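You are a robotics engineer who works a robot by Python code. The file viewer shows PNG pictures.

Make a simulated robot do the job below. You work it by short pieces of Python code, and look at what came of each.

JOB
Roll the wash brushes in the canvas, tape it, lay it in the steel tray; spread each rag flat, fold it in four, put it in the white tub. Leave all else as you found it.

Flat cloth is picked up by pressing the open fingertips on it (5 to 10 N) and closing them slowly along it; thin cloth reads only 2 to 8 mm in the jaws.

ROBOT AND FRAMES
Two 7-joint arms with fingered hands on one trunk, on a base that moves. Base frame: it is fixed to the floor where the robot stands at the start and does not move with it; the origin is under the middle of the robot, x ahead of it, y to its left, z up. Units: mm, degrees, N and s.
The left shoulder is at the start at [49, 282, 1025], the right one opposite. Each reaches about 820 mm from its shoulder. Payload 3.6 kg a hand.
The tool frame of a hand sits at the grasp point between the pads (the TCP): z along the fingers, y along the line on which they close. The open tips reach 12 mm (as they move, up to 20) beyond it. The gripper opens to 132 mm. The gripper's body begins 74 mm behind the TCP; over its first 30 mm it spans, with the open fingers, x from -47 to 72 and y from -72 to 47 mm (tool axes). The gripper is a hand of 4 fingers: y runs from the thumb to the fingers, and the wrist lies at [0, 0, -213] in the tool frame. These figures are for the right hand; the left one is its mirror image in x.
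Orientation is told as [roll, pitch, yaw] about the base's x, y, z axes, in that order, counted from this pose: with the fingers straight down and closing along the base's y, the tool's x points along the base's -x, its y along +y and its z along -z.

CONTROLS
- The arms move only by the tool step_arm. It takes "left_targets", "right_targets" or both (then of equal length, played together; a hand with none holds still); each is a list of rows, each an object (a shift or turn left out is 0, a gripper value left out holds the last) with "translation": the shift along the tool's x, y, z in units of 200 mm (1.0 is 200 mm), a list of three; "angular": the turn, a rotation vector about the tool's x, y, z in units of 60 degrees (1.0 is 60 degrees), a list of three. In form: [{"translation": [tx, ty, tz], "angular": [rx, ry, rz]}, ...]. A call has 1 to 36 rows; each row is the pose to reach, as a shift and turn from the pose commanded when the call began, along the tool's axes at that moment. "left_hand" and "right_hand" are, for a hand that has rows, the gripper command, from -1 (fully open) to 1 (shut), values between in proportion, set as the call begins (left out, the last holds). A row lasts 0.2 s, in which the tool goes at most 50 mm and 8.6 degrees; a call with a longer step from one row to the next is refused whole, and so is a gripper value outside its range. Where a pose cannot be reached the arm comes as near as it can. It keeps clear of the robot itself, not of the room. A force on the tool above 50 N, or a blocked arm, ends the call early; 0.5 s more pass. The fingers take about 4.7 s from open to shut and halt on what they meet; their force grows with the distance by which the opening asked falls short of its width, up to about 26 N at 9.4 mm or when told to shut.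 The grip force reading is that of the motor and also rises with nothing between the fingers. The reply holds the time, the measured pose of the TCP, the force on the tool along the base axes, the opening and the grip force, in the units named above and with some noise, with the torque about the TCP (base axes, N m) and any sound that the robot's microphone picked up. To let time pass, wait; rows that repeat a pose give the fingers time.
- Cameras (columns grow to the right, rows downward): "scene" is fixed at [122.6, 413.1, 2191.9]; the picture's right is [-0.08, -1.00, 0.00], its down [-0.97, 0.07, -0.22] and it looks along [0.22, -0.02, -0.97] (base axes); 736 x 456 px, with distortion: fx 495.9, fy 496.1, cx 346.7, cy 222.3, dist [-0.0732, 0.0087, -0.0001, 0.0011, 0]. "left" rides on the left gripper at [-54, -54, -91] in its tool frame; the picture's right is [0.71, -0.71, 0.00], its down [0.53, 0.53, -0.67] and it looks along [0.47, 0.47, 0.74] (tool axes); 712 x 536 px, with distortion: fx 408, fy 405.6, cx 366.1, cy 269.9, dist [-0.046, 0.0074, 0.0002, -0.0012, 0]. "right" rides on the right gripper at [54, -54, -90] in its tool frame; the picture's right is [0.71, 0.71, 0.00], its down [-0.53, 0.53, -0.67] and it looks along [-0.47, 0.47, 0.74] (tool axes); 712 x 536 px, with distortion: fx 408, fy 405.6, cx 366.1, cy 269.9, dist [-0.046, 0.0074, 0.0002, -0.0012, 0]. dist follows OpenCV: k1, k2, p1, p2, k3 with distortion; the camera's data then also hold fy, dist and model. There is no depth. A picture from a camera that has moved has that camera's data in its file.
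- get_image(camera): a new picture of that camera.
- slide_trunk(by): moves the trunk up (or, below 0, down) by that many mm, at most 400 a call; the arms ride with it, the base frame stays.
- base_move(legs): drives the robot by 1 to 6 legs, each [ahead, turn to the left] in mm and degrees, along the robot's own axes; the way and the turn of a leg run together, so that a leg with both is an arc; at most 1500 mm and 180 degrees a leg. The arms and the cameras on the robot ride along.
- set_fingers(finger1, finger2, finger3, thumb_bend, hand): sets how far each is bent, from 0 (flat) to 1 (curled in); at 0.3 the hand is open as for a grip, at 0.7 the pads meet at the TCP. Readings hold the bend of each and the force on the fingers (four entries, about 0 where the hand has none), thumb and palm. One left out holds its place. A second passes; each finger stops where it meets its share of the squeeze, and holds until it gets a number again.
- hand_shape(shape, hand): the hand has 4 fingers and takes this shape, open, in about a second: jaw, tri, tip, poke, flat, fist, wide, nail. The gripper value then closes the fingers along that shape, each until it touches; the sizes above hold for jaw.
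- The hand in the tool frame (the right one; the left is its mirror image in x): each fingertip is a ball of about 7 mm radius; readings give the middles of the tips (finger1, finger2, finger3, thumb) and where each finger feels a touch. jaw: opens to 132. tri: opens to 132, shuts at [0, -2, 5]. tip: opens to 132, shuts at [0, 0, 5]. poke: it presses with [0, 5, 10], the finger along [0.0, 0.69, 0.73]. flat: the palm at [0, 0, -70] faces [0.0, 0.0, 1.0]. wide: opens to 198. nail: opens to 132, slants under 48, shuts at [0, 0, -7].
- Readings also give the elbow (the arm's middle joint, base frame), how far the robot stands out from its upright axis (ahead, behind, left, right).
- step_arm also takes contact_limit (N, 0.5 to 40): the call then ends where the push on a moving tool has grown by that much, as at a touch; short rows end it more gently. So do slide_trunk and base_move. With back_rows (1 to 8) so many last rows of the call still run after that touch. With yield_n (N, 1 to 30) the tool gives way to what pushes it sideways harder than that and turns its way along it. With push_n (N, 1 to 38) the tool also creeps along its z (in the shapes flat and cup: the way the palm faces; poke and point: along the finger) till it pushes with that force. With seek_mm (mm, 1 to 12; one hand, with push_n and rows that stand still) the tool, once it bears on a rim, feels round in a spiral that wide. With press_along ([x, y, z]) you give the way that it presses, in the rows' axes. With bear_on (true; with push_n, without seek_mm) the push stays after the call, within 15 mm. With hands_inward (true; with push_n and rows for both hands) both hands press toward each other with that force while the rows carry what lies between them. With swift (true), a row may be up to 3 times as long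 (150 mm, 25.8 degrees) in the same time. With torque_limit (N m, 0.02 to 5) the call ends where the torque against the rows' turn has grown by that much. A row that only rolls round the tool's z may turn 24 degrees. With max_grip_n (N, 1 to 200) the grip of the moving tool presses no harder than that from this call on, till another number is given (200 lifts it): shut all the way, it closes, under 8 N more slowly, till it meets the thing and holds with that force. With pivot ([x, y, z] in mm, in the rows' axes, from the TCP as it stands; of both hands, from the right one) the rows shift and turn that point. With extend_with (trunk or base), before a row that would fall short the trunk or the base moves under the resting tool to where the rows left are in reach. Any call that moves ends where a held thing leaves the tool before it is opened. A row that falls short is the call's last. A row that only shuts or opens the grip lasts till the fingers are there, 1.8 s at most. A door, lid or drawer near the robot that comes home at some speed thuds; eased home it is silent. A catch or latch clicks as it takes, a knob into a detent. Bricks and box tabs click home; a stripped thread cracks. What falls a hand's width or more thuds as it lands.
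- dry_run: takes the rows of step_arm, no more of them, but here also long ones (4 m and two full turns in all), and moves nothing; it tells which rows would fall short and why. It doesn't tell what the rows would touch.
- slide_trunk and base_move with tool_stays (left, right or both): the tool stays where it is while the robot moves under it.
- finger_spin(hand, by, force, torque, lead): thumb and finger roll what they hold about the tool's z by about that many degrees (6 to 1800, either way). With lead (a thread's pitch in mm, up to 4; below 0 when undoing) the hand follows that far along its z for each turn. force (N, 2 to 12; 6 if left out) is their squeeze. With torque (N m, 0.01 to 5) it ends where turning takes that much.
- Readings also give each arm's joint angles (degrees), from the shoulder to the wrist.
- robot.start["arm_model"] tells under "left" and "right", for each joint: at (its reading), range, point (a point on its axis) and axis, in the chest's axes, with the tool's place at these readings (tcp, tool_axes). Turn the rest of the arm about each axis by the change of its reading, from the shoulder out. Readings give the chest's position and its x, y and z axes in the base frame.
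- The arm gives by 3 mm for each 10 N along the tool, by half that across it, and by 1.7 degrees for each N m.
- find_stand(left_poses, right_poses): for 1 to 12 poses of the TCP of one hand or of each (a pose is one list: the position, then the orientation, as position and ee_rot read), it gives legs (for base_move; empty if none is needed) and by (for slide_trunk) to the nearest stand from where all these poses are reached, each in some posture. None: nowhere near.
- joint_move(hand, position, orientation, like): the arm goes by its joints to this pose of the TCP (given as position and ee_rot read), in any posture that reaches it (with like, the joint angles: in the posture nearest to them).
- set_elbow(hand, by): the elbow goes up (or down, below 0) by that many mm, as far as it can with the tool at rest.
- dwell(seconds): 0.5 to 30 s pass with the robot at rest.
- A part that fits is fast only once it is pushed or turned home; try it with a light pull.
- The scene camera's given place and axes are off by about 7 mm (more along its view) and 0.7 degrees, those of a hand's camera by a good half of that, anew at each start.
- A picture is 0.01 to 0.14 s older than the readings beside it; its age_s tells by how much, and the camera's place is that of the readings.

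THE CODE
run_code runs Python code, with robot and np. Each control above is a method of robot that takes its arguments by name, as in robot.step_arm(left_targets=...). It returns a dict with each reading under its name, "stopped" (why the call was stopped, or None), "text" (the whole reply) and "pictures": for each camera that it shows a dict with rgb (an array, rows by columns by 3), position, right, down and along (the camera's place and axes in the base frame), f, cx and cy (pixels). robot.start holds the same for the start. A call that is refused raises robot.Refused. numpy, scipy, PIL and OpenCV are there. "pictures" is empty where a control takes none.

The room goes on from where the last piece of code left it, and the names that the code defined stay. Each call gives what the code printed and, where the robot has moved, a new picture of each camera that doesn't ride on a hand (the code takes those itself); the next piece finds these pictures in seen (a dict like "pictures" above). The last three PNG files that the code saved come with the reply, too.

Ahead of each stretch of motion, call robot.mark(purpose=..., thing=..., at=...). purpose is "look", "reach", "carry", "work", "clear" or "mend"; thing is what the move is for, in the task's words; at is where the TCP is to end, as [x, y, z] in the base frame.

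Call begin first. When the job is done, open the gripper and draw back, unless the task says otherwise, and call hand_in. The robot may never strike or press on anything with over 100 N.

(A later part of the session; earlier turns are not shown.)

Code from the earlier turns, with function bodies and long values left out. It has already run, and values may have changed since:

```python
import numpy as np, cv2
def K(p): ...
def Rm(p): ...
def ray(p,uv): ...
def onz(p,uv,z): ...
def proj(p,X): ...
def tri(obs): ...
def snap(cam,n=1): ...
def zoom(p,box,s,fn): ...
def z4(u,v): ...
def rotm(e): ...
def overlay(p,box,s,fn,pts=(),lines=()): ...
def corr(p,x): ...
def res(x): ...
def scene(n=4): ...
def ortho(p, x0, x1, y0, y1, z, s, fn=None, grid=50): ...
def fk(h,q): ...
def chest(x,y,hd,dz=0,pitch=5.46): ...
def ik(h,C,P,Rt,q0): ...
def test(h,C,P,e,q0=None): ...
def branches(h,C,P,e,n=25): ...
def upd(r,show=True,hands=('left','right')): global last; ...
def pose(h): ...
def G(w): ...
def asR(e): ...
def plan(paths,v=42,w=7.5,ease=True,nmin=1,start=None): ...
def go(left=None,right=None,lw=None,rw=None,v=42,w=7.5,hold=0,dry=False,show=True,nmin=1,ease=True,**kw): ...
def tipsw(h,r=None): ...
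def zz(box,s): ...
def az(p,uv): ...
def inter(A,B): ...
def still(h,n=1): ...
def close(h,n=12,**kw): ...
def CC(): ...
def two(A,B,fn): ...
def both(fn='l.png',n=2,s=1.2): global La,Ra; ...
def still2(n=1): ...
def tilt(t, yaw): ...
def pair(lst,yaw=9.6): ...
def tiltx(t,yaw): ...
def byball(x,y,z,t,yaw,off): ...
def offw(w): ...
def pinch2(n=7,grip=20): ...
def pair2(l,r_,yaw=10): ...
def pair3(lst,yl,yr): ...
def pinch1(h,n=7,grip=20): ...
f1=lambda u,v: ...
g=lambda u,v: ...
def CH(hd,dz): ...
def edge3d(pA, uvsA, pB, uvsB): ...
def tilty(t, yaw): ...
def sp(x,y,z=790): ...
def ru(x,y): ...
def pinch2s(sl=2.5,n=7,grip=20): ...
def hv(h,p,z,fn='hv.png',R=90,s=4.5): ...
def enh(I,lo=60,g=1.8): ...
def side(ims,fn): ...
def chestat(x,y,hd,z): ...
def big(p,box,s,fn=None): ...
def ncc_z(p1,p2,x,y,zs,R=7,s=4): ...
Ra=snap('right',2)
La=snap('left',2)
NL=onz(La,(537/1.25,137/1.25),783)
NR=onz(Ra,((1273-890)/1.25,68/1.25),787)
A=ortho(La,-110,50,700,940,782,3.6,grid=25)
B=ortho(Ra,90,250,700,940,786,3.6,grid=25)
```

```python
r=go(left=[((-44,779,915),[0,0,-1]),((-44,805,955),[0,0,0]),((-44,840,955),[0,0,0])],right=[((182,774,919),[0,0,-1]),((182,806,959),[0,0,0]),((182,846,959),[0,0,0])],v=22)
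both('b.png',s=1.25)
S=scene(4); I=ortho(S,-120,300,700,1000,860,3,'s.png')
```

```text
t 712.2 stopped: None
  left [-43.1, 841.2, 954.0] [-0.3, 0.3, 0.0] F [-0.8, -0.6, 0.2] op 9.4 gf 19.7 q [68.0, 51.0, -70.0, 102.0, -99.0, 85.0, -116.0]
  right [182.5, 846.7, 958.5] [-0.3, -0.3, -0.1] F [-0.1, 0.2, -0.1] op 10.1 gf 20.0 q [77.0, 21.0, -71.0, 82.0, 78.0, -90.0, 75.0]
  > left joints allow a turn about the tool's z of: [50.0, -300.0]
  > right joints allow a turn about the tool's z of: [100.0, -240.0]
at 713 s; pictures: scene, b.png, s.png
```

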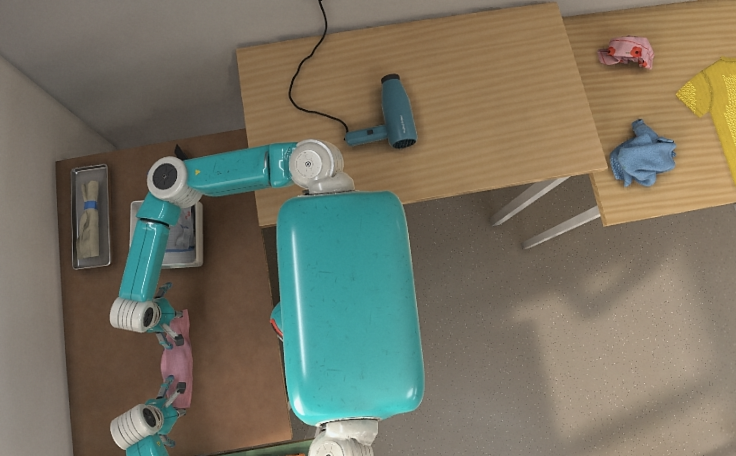

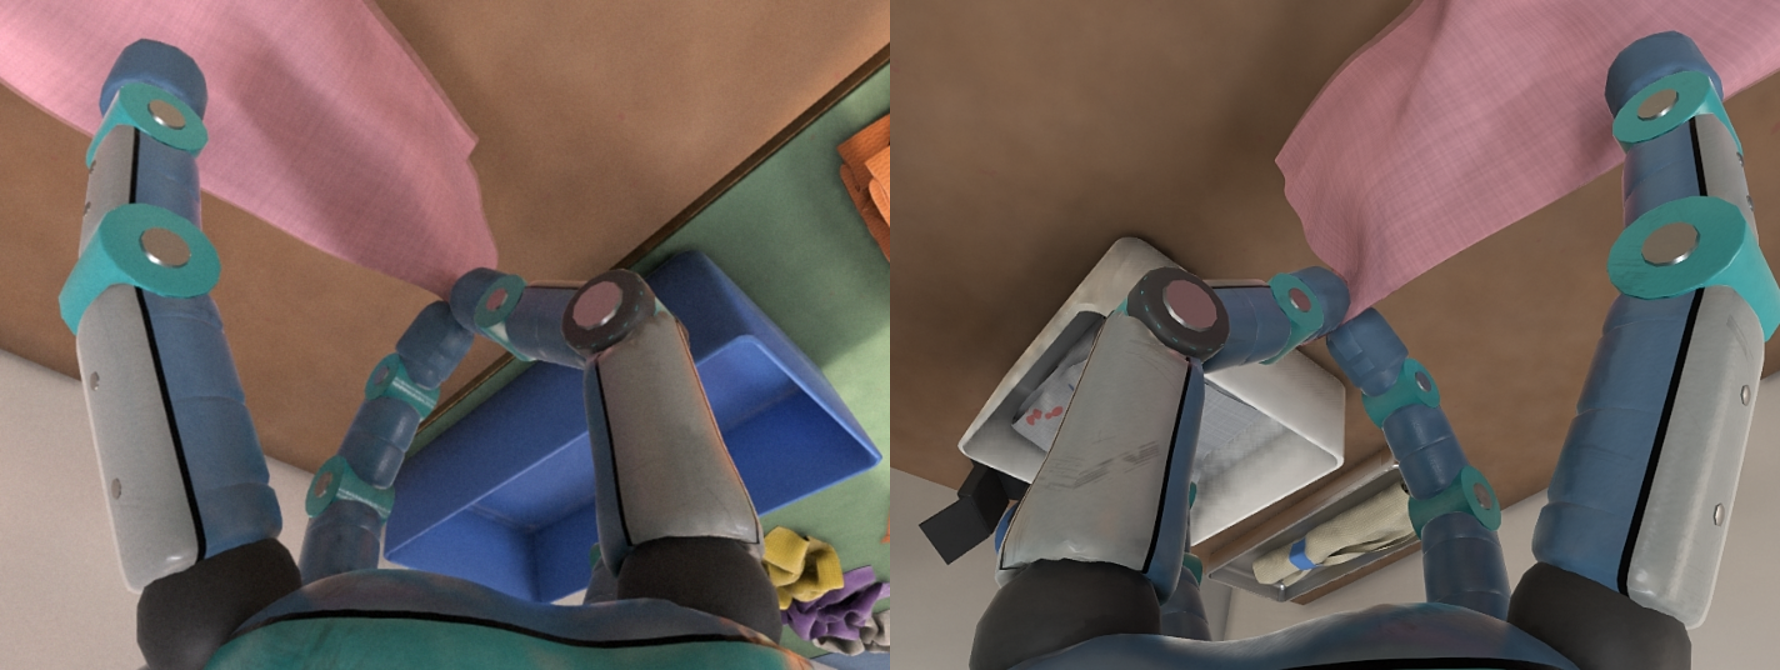

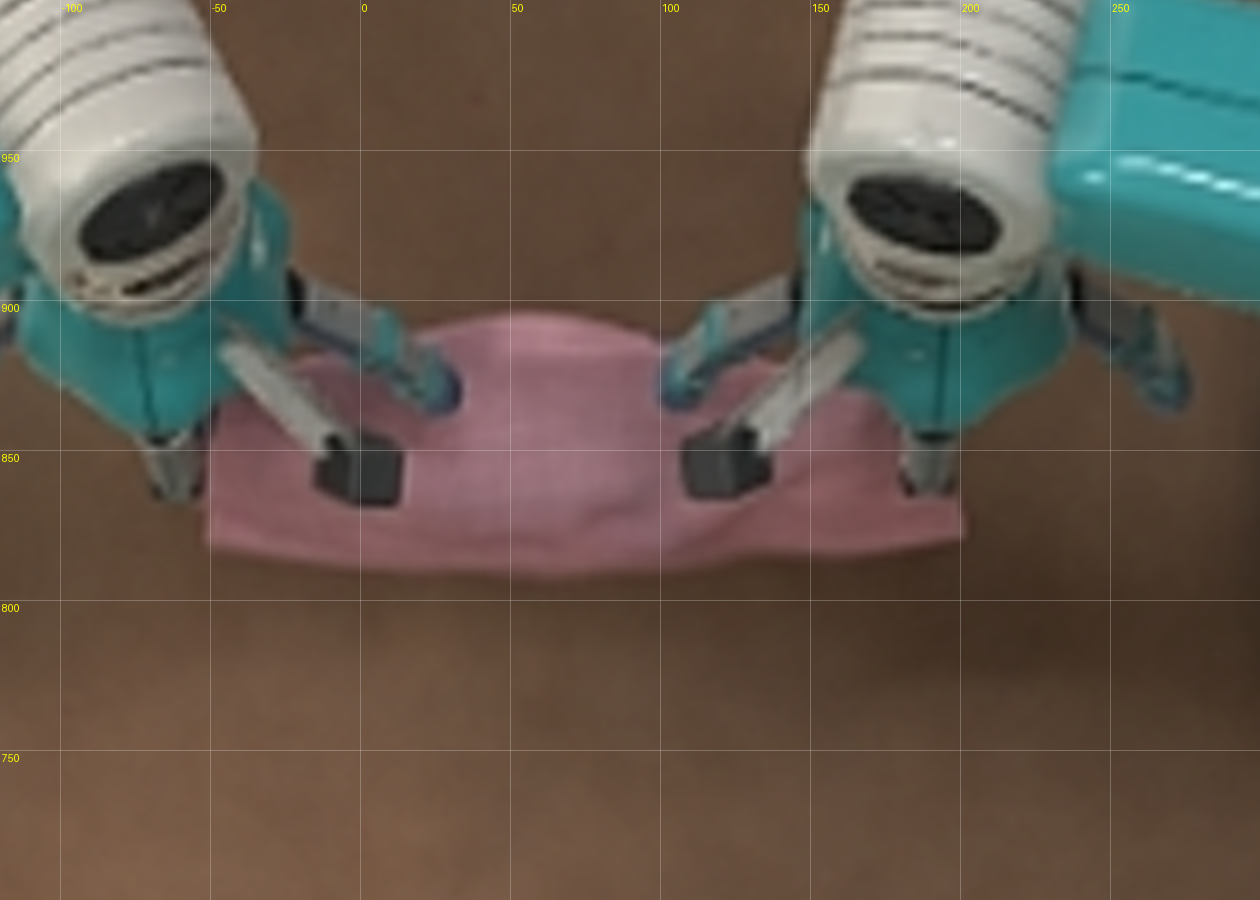

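```python
robot.mark(purpose='work',thing='pink rag',at=[-44,678,805])
path=[(838,920,0),(792,882,-2),(748,851,-4),(710,821,-6),(678,805,-8)]
r=go(left=[((-44,y,z),tiltx(t,0)) for y,z,t in path],right=[((183,y+6,z+4),tiltx(t,0)) for y,z,t in path],v=24)
both('b.png',s=1.25)
S=scene(4); I=ortho(S,-120,300,620,900,783,3,'s.png')
```

```text
t 716.5 stopped: None
  left [-43.5, 677.7, 804.2] [8.2, -0.4, 0.2] F [-0.7, -0.5, 0.5] op 9.4 gf 20.0 q [45.0, 52.0, -85.0, 127.0, -141.0, 77.0, -90.0]
  right [181.5, 684.1, 808.6] [8.3, 0.3, -0.3] F [0.1, 0.4, 0.0] op 10.1 gf 19.8 q [60.0, 17.0, -90.0, 106.0, 47.0, -84.0, 107.0]
  > left joints allow a turn about the tool's z of: [140.0, -310.0]
  > right joints allow a turn about the tool's z of: [120.0, -210.0]
at 717 s; pictures: scene, b.png, s.png
```

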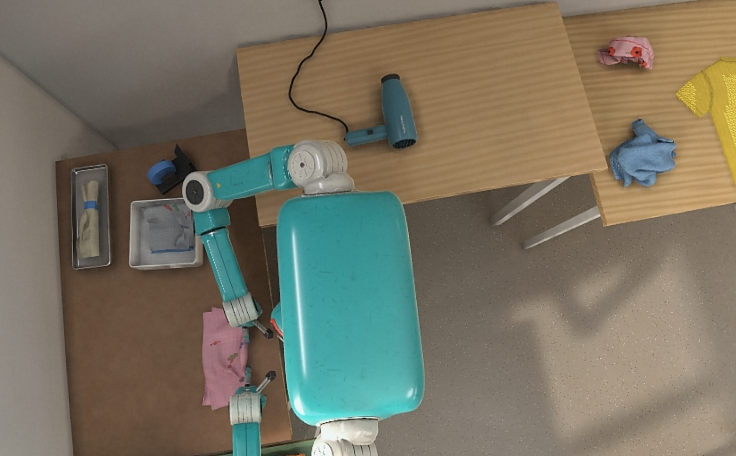

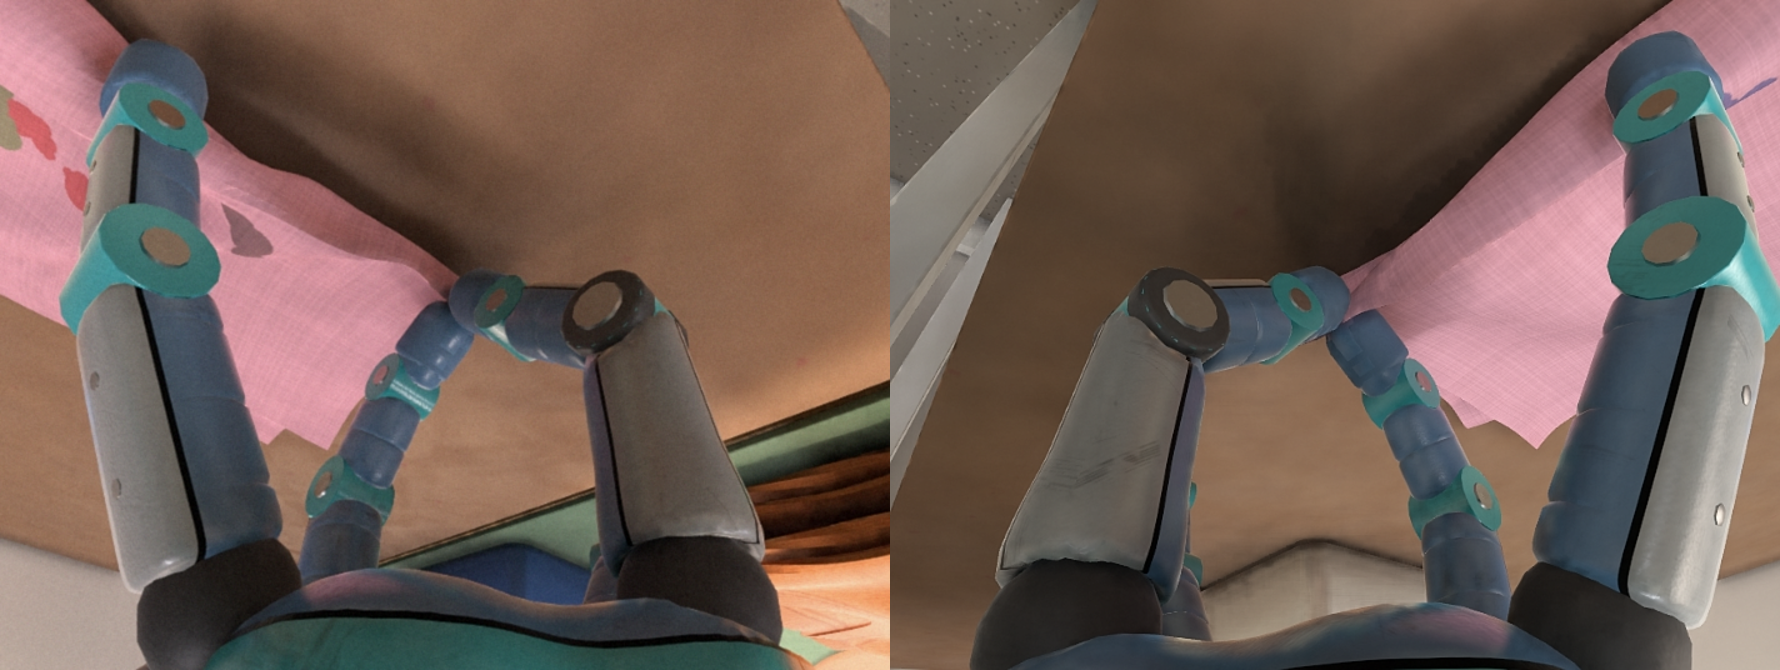

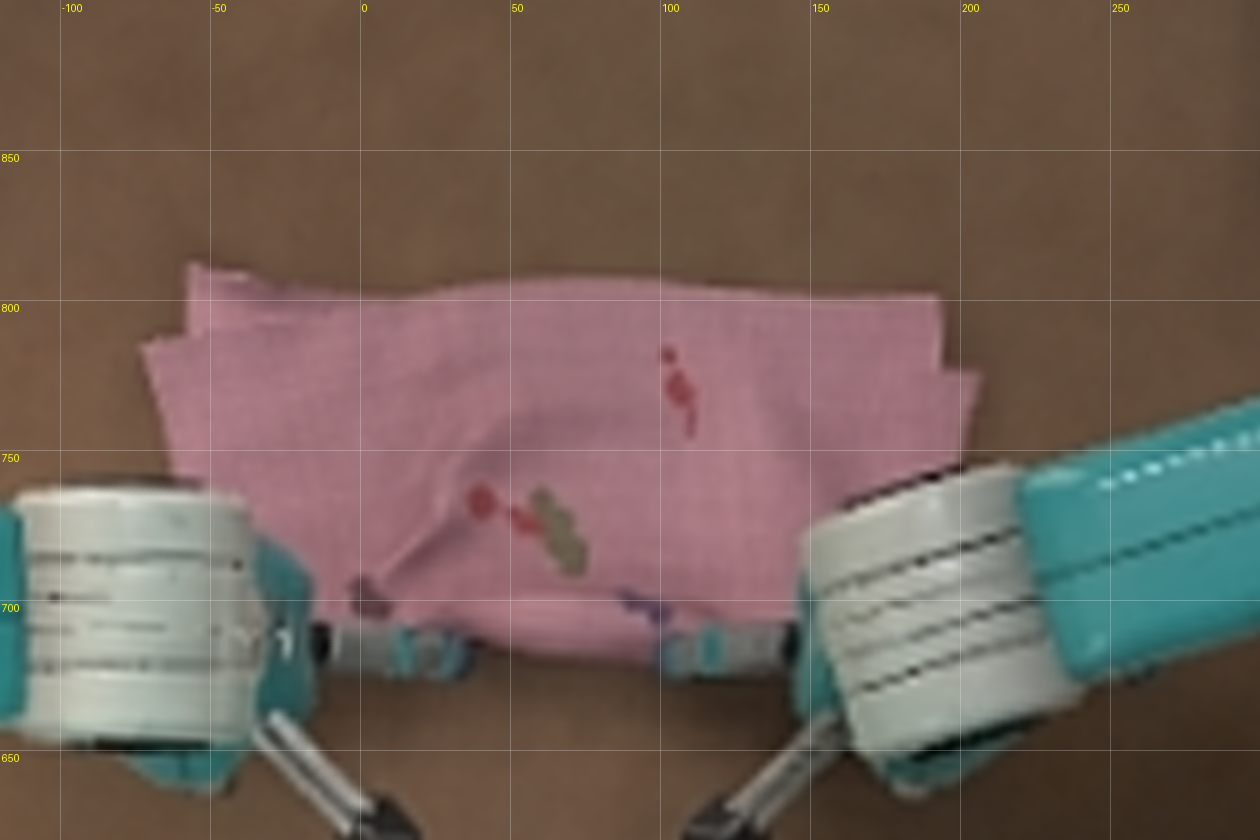

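```python
robot.mark(purpose='clear',thing='pink rag',at=[-50,670,840])
r=go(left=[((-46,668,804),tiltx(-8,0))],right=[((184,674,808),tiltx(-8,0))],lw=28,rw=28,nmin=5,ease=False,show=False)
r=go(left=[((-50,662,824),tiltx(-6,0)),((-52,700,862),tiltx(-4,0)),((-50,770,858),tiltx(-4,0))],right=[((188,668,828),tiltx(-6,0)),((190,706,866),tiltx(-4,0)),((187,775,862),tiltx(-4,0))],v=32)
both('b.png',s=1.25,n=3)
A=ortho(La,-100,40,700,850,783,5,grid=25); B=ortho(Ra,100,240,700,850,787,5,grid=25); side([A,B],'o.png')
S=scene(4); I=ortho(S,-120,300,620,900,783,3,'s.png')
```

```text
t 720.3 stopped: None
  left [-49.1, 769.2, 858.2] [3.8, 0.2, -0.1] F [-0.8, -1.0, 0.1] op 28.0 gf 0.0 q [56.0, 53.0, -78.0, 115.0, -118.0, 76.0, -104.0]
  right [186.7, 775.6, 862.5] [4.1, 0.1, -0.1] F [-0.1, 0.2, 0.2] op 28.0 gf 0.1 q [66.0, 21.0, -80.0, 96.0, 63.0, -82.0, 90.0]
  > left joints allow a turn about the tool's z of: [70.0, -310.0]
  > right joints allow a turn about the tool's z of: [120.0, -270.0]
at 720 s; pictures: scene, b.png, o.png, s.png
```

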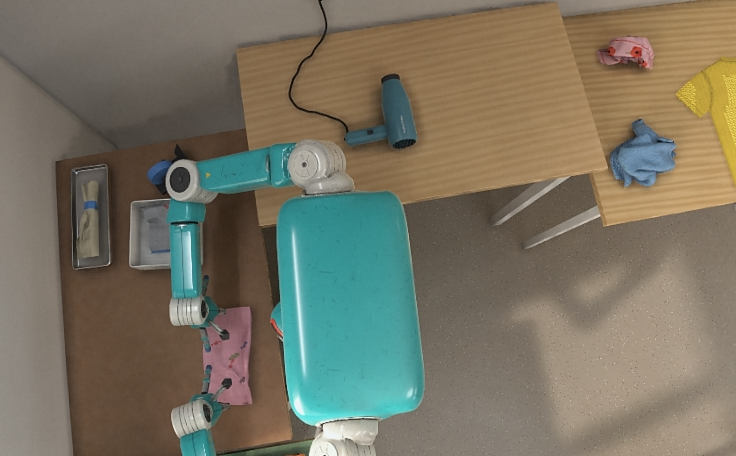

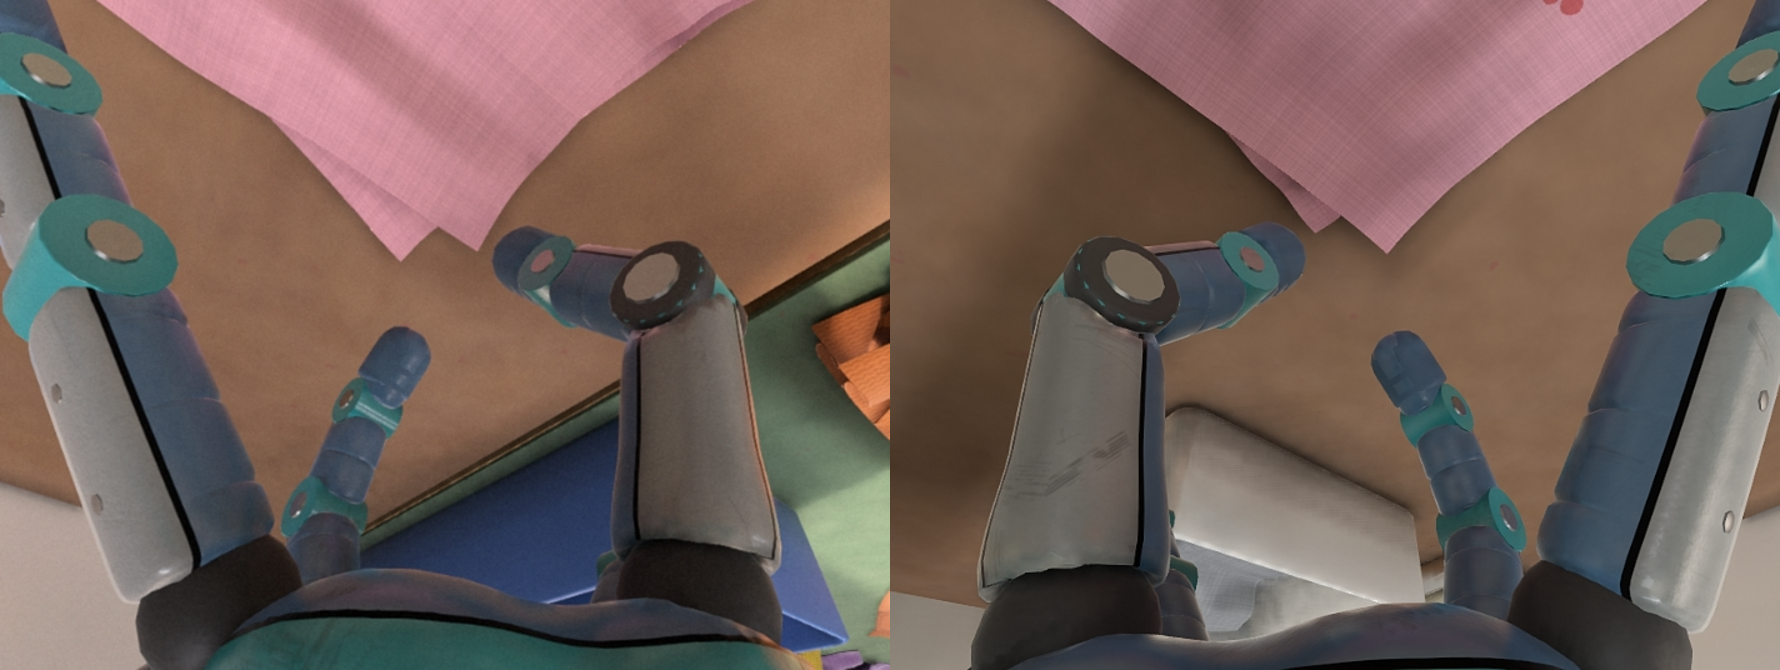

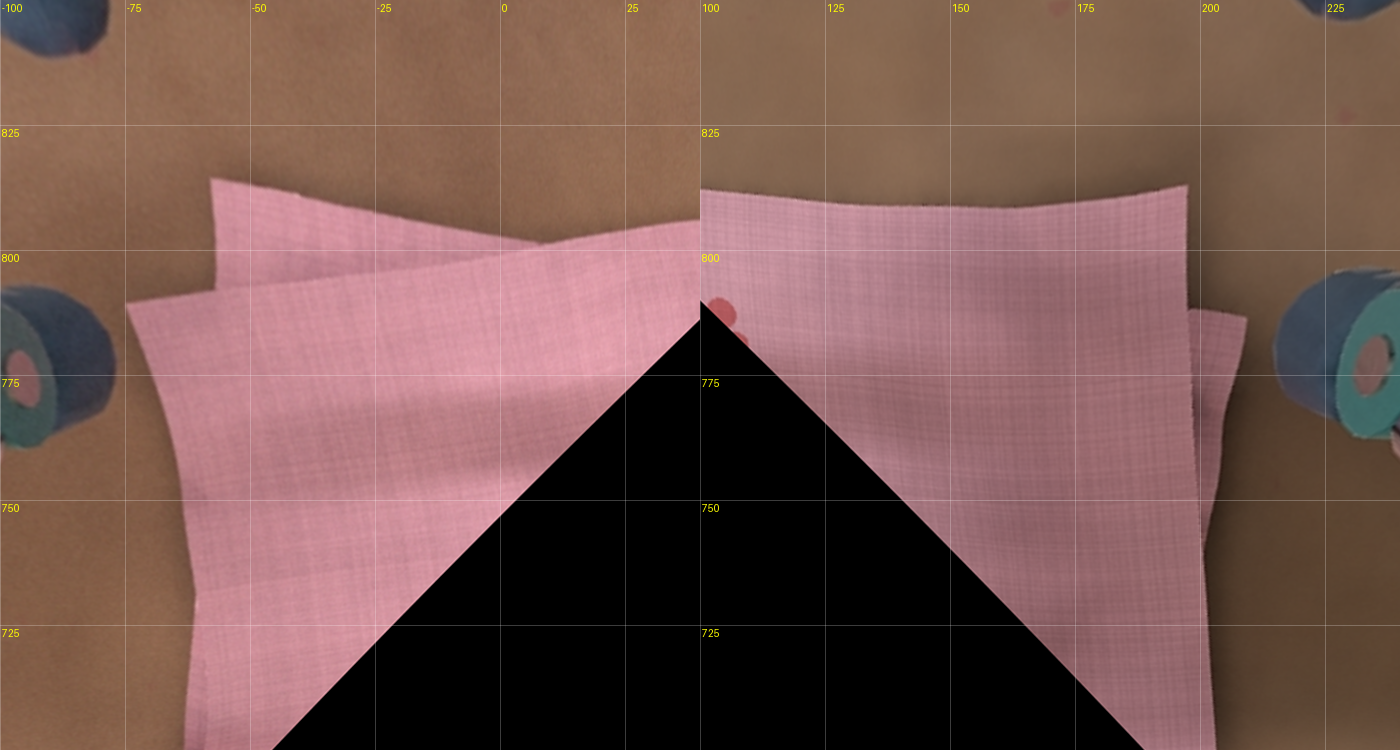

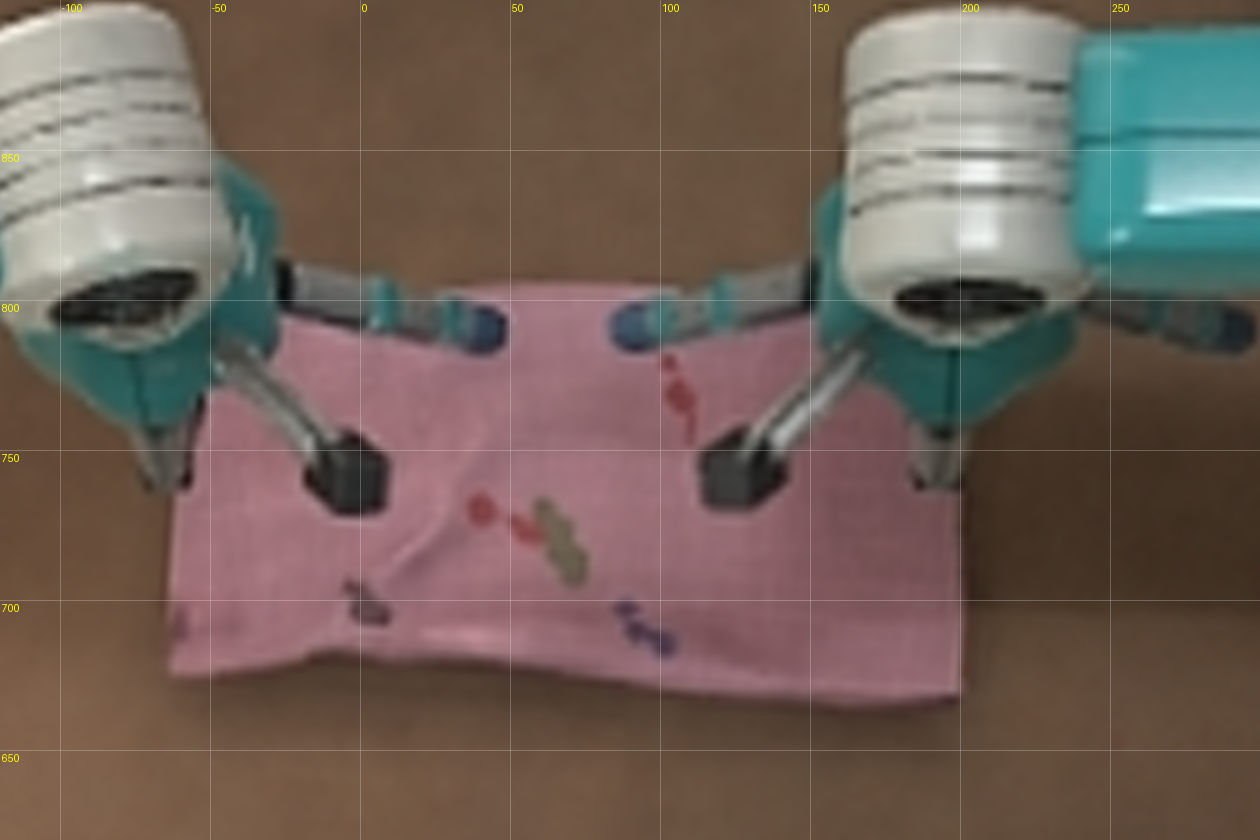

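```python
robot.mark(purpose='work',thing='pink rag',at=[-51,826,793])
r=go(left=[((-51,820,820),tiltx(-4,0)),((-51,826,796),tiltx(-4,0))],right=[((186,818,824),tiltx(-4,0)),((186,823,800),tiltx(-4,0))],v=24,show=False)
r=upd(robot.step_arm(**still2(4),push_n=3),show=False)
print(np.round(tipsw('left')[3]),np.round(tipsw('right')[3]))
PL,_=pose('left');PR,_=pose('right')
r=go(left=[(PL+[-4,-8,0],None)],right=[(PR+[19,-14,0],None)],nmin=6,ease=False,push_n=3)
both('b.png',s=1.25,n=3)
A=ortho(La,-100,40,730,850,783,5,grid=25); B=ortho(Ra,110,250,730,850,787,5,grid=25); side([A,B],'o.png')
S=scene(4); I=ortho(S,-120,300,620,900,783,3,'s.png')
```

```text
[-52. 807. 787.] [186. 804. 793.]
t 725.1 stopped: None
  left [-54.6, 818.4, 794.5] [3.9, 0.2, -0.1] F [-0.5, -0.3, 3.4] op 27.6 gf 0.0 q [54.0, 46.0, -80.0, 96.0, -119.0, 68.0, -115.0]
  right [204.3, 809.2, 798.6] [4.0, 0.3, -0.1] F [-0.9, 0.5, 4.4] op 28.7 gf 0.0 q [62.0, 19.0, -82.0, 83.0, 60.0, -75.0, 80.0]
  > left joints allow a turn about the tool's z of: [60.0, -320.0]
  > right joints allow a turn about the tool's z of: [130.0, -260.0]
at 725 s; pictures: scene, b.png, o.png, s.png
```

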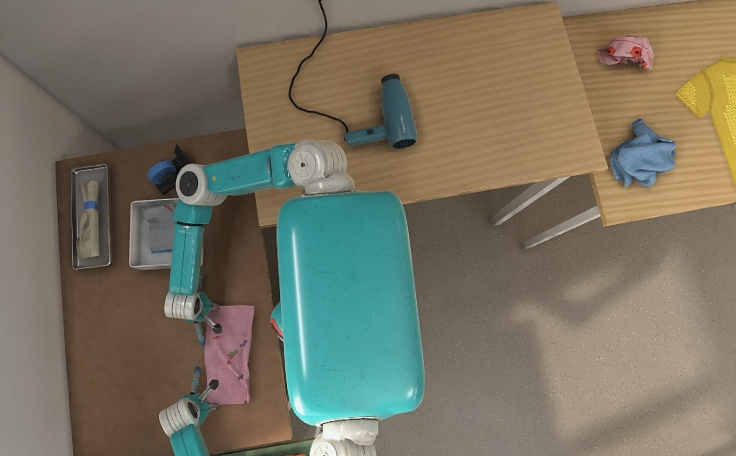

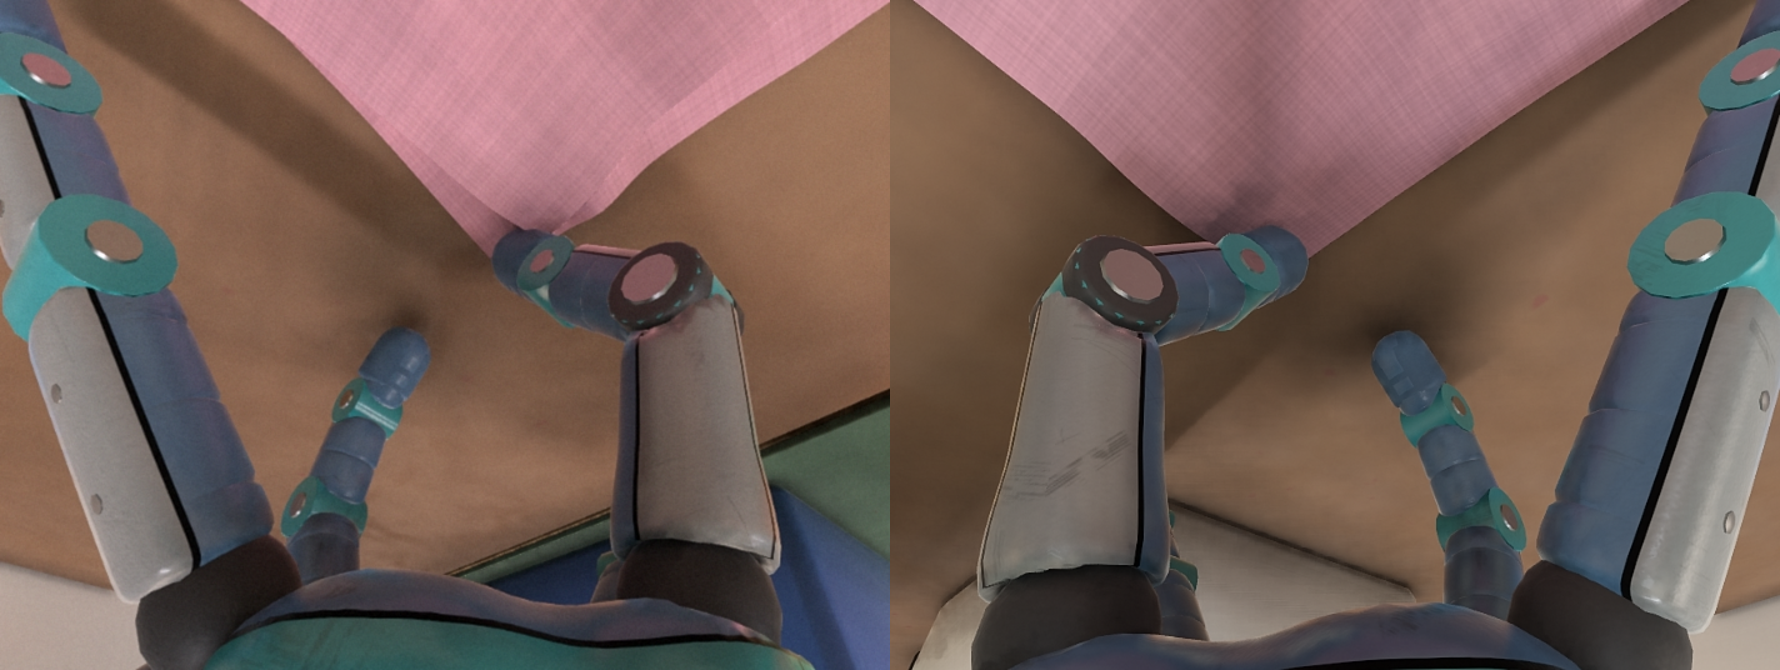

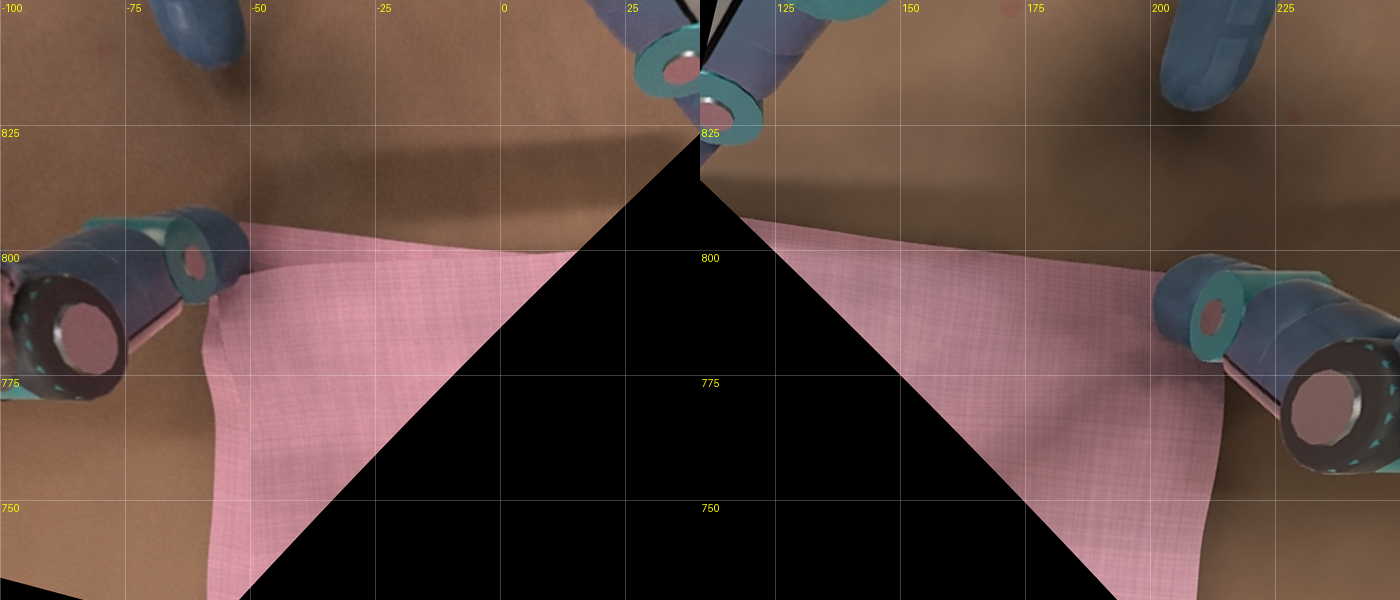

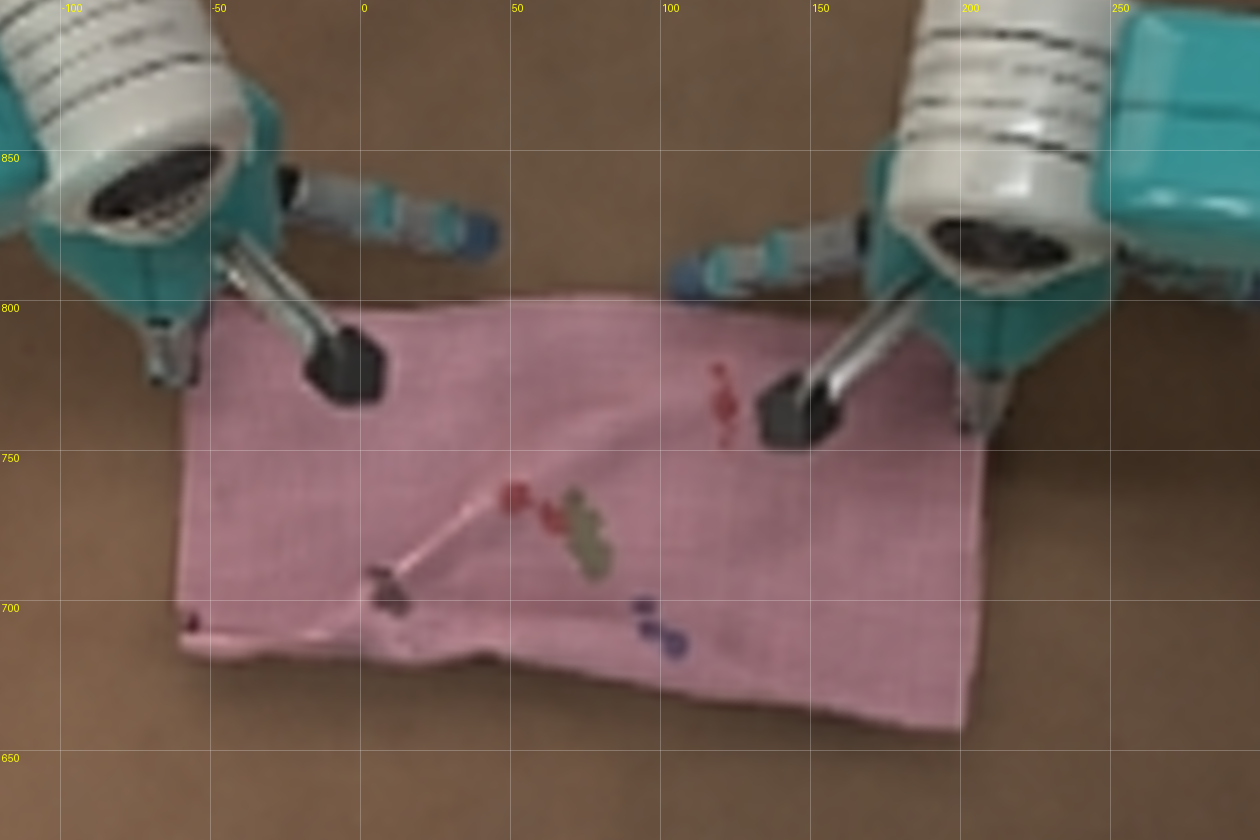

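```python
robot.mark(purpose='reach',thing='pink rag',at=[73,742,800])
PL,_=pose('left');PR,_=pose('right')
r=go(left=[(PL+[-3,3,28],None)],right=[((200,810,828),tiltx(-4,3))],v=30,show=False)
r=go(left=[((-110,790,880),[0,0,0]),((-150,740,905),[0,0,0])],right=[((140,775,862),[0,0,50]),((73,742,814),[0,0,86])],rw=48,v=36,w=8)
Ra=snap('right',3); La=snap('left',3); hv('right',Ra,788,R=150,s=2.8)
S=scene(4); I=ortho(S,-120,300,620,900,783,3,'s.png'); ortho(La,-100,60,660,850,783,4,'o.png',grid=25)
```

```text
t 728.8 stopped: None
  left [-150.0, 740.1, 905.3] [0.2, 0.0, -0.1] F [-0.4, -0.1, 0.4] op 28.3 gf 0.0 q [55.0, 74.0, -74.0, 124.0, -106.0, 73.0, -117.0]
  right [73.4, 741.6, 813.9] [-0.2, -0.3, 86.2] F [-0.1, 0.2, 0.2] op 47.6 gf 0.1 q [72.0, -2.0, -89.0, 69.0, 71.0, -73.0, 3.0]
  > left joints allow a turn about the tool's z of: [50.0, -310.0]
  > right joints allow a turn about the tool's z of: [180.0, -170.0]
at 729 s; pictures: scene, hv.png, s.png, o.png
```

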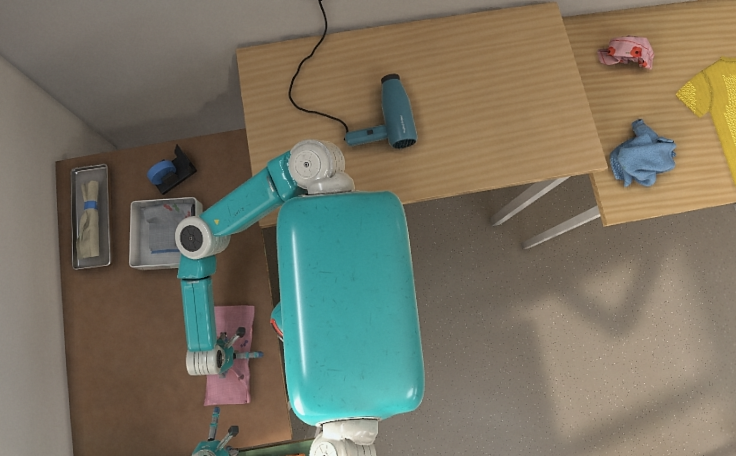

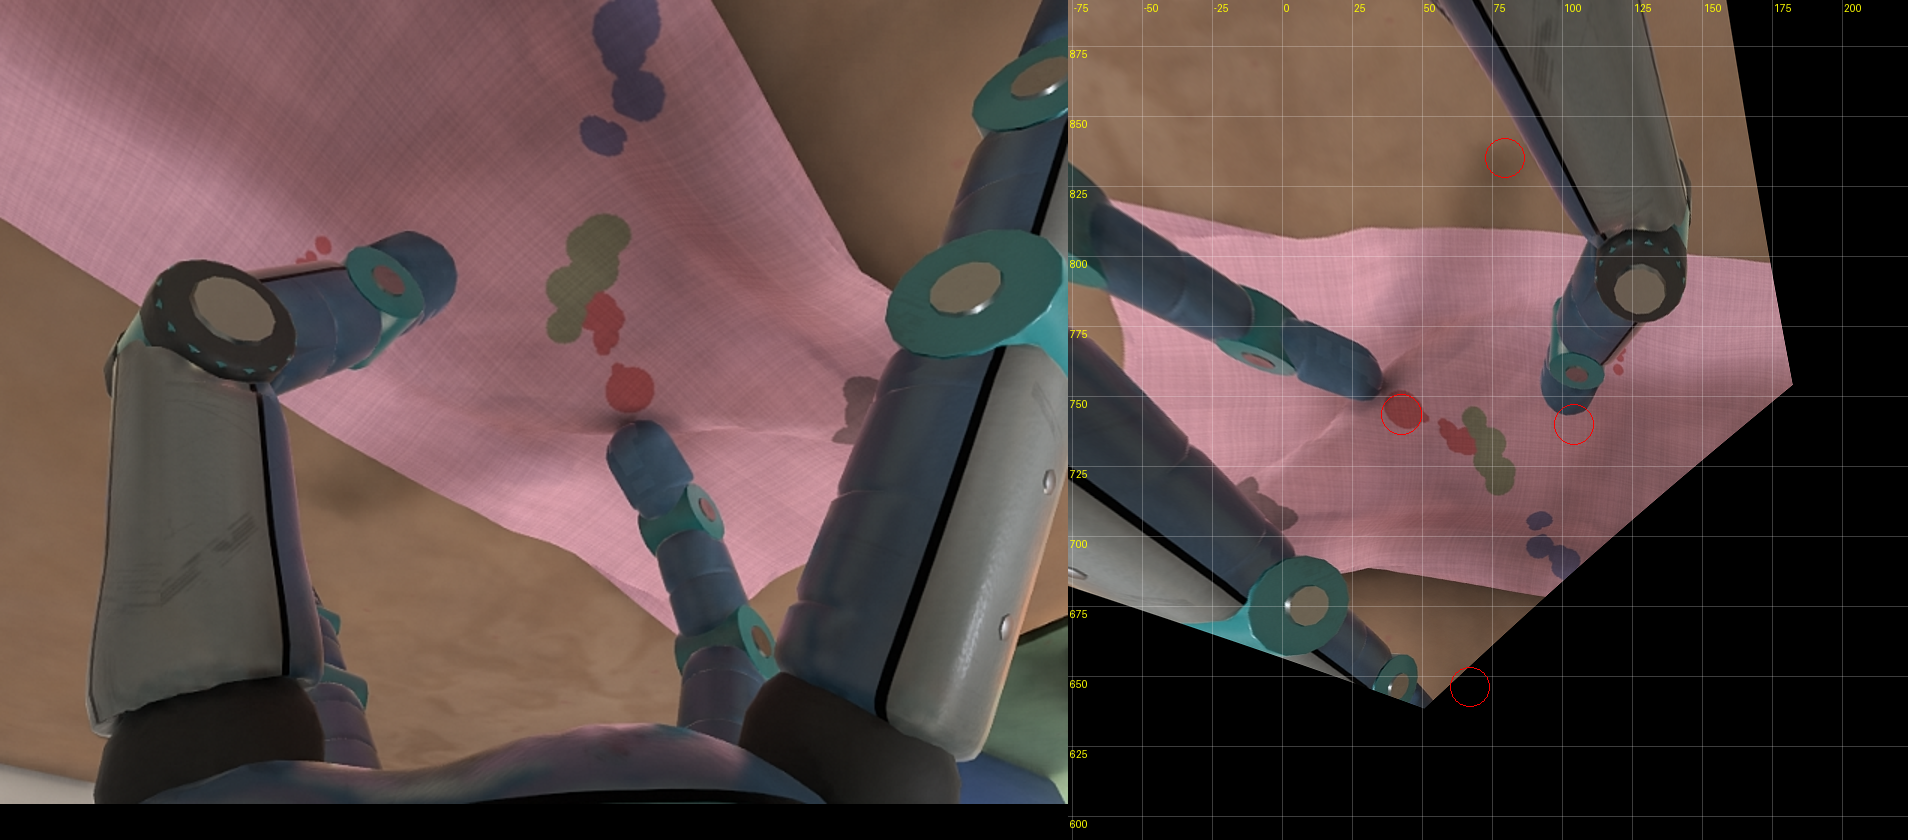

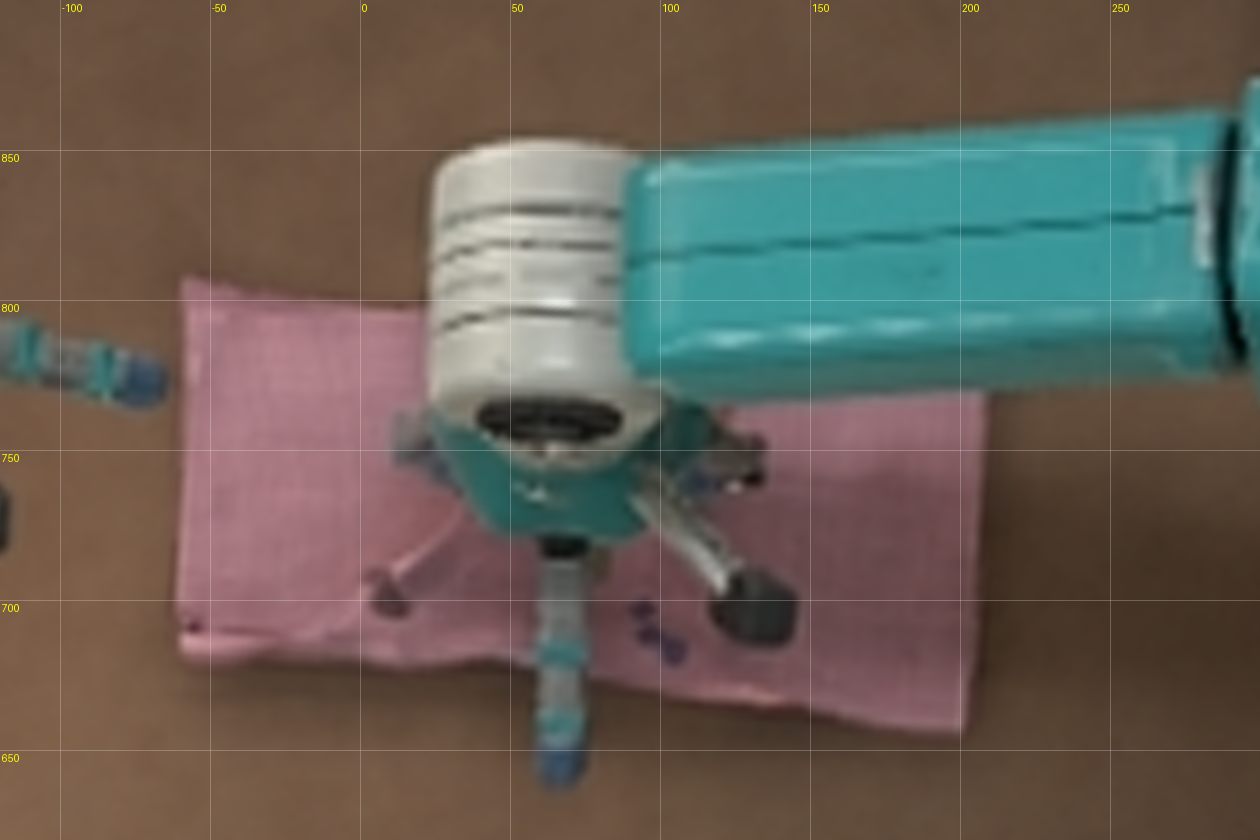

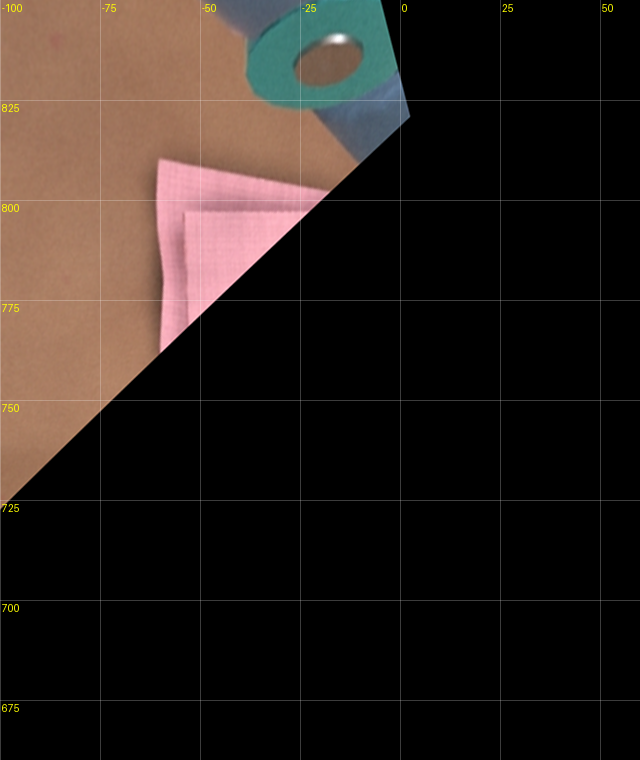

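```python
robot.mark(purpose='work',thing='pink rag',at=[68,743,797])
r=go(right=[((68,743,800),[0,0,86])],v=20,show=False)
pinch1('right',n=9)
both('b.png',s=1.25)
S=scene(4); I=ortho(S,-120,300,620,900,783,3,'s.png')
```

```text
t 733.5 stopped: None
  right [67.0, 742.7, 796.9] [0.4, 0.2, 86.2] F [0.4, 0.7, 8.1] op 2.4 gf 19.7 q [70.0, -4.0, -89.0, 64.0, 70.0, -72.0, 0.0]
  > right joints allow a turn about the tool's z of: [180.0, -170.0]
at 734 s; pictures: scene, b.png, s.png
```

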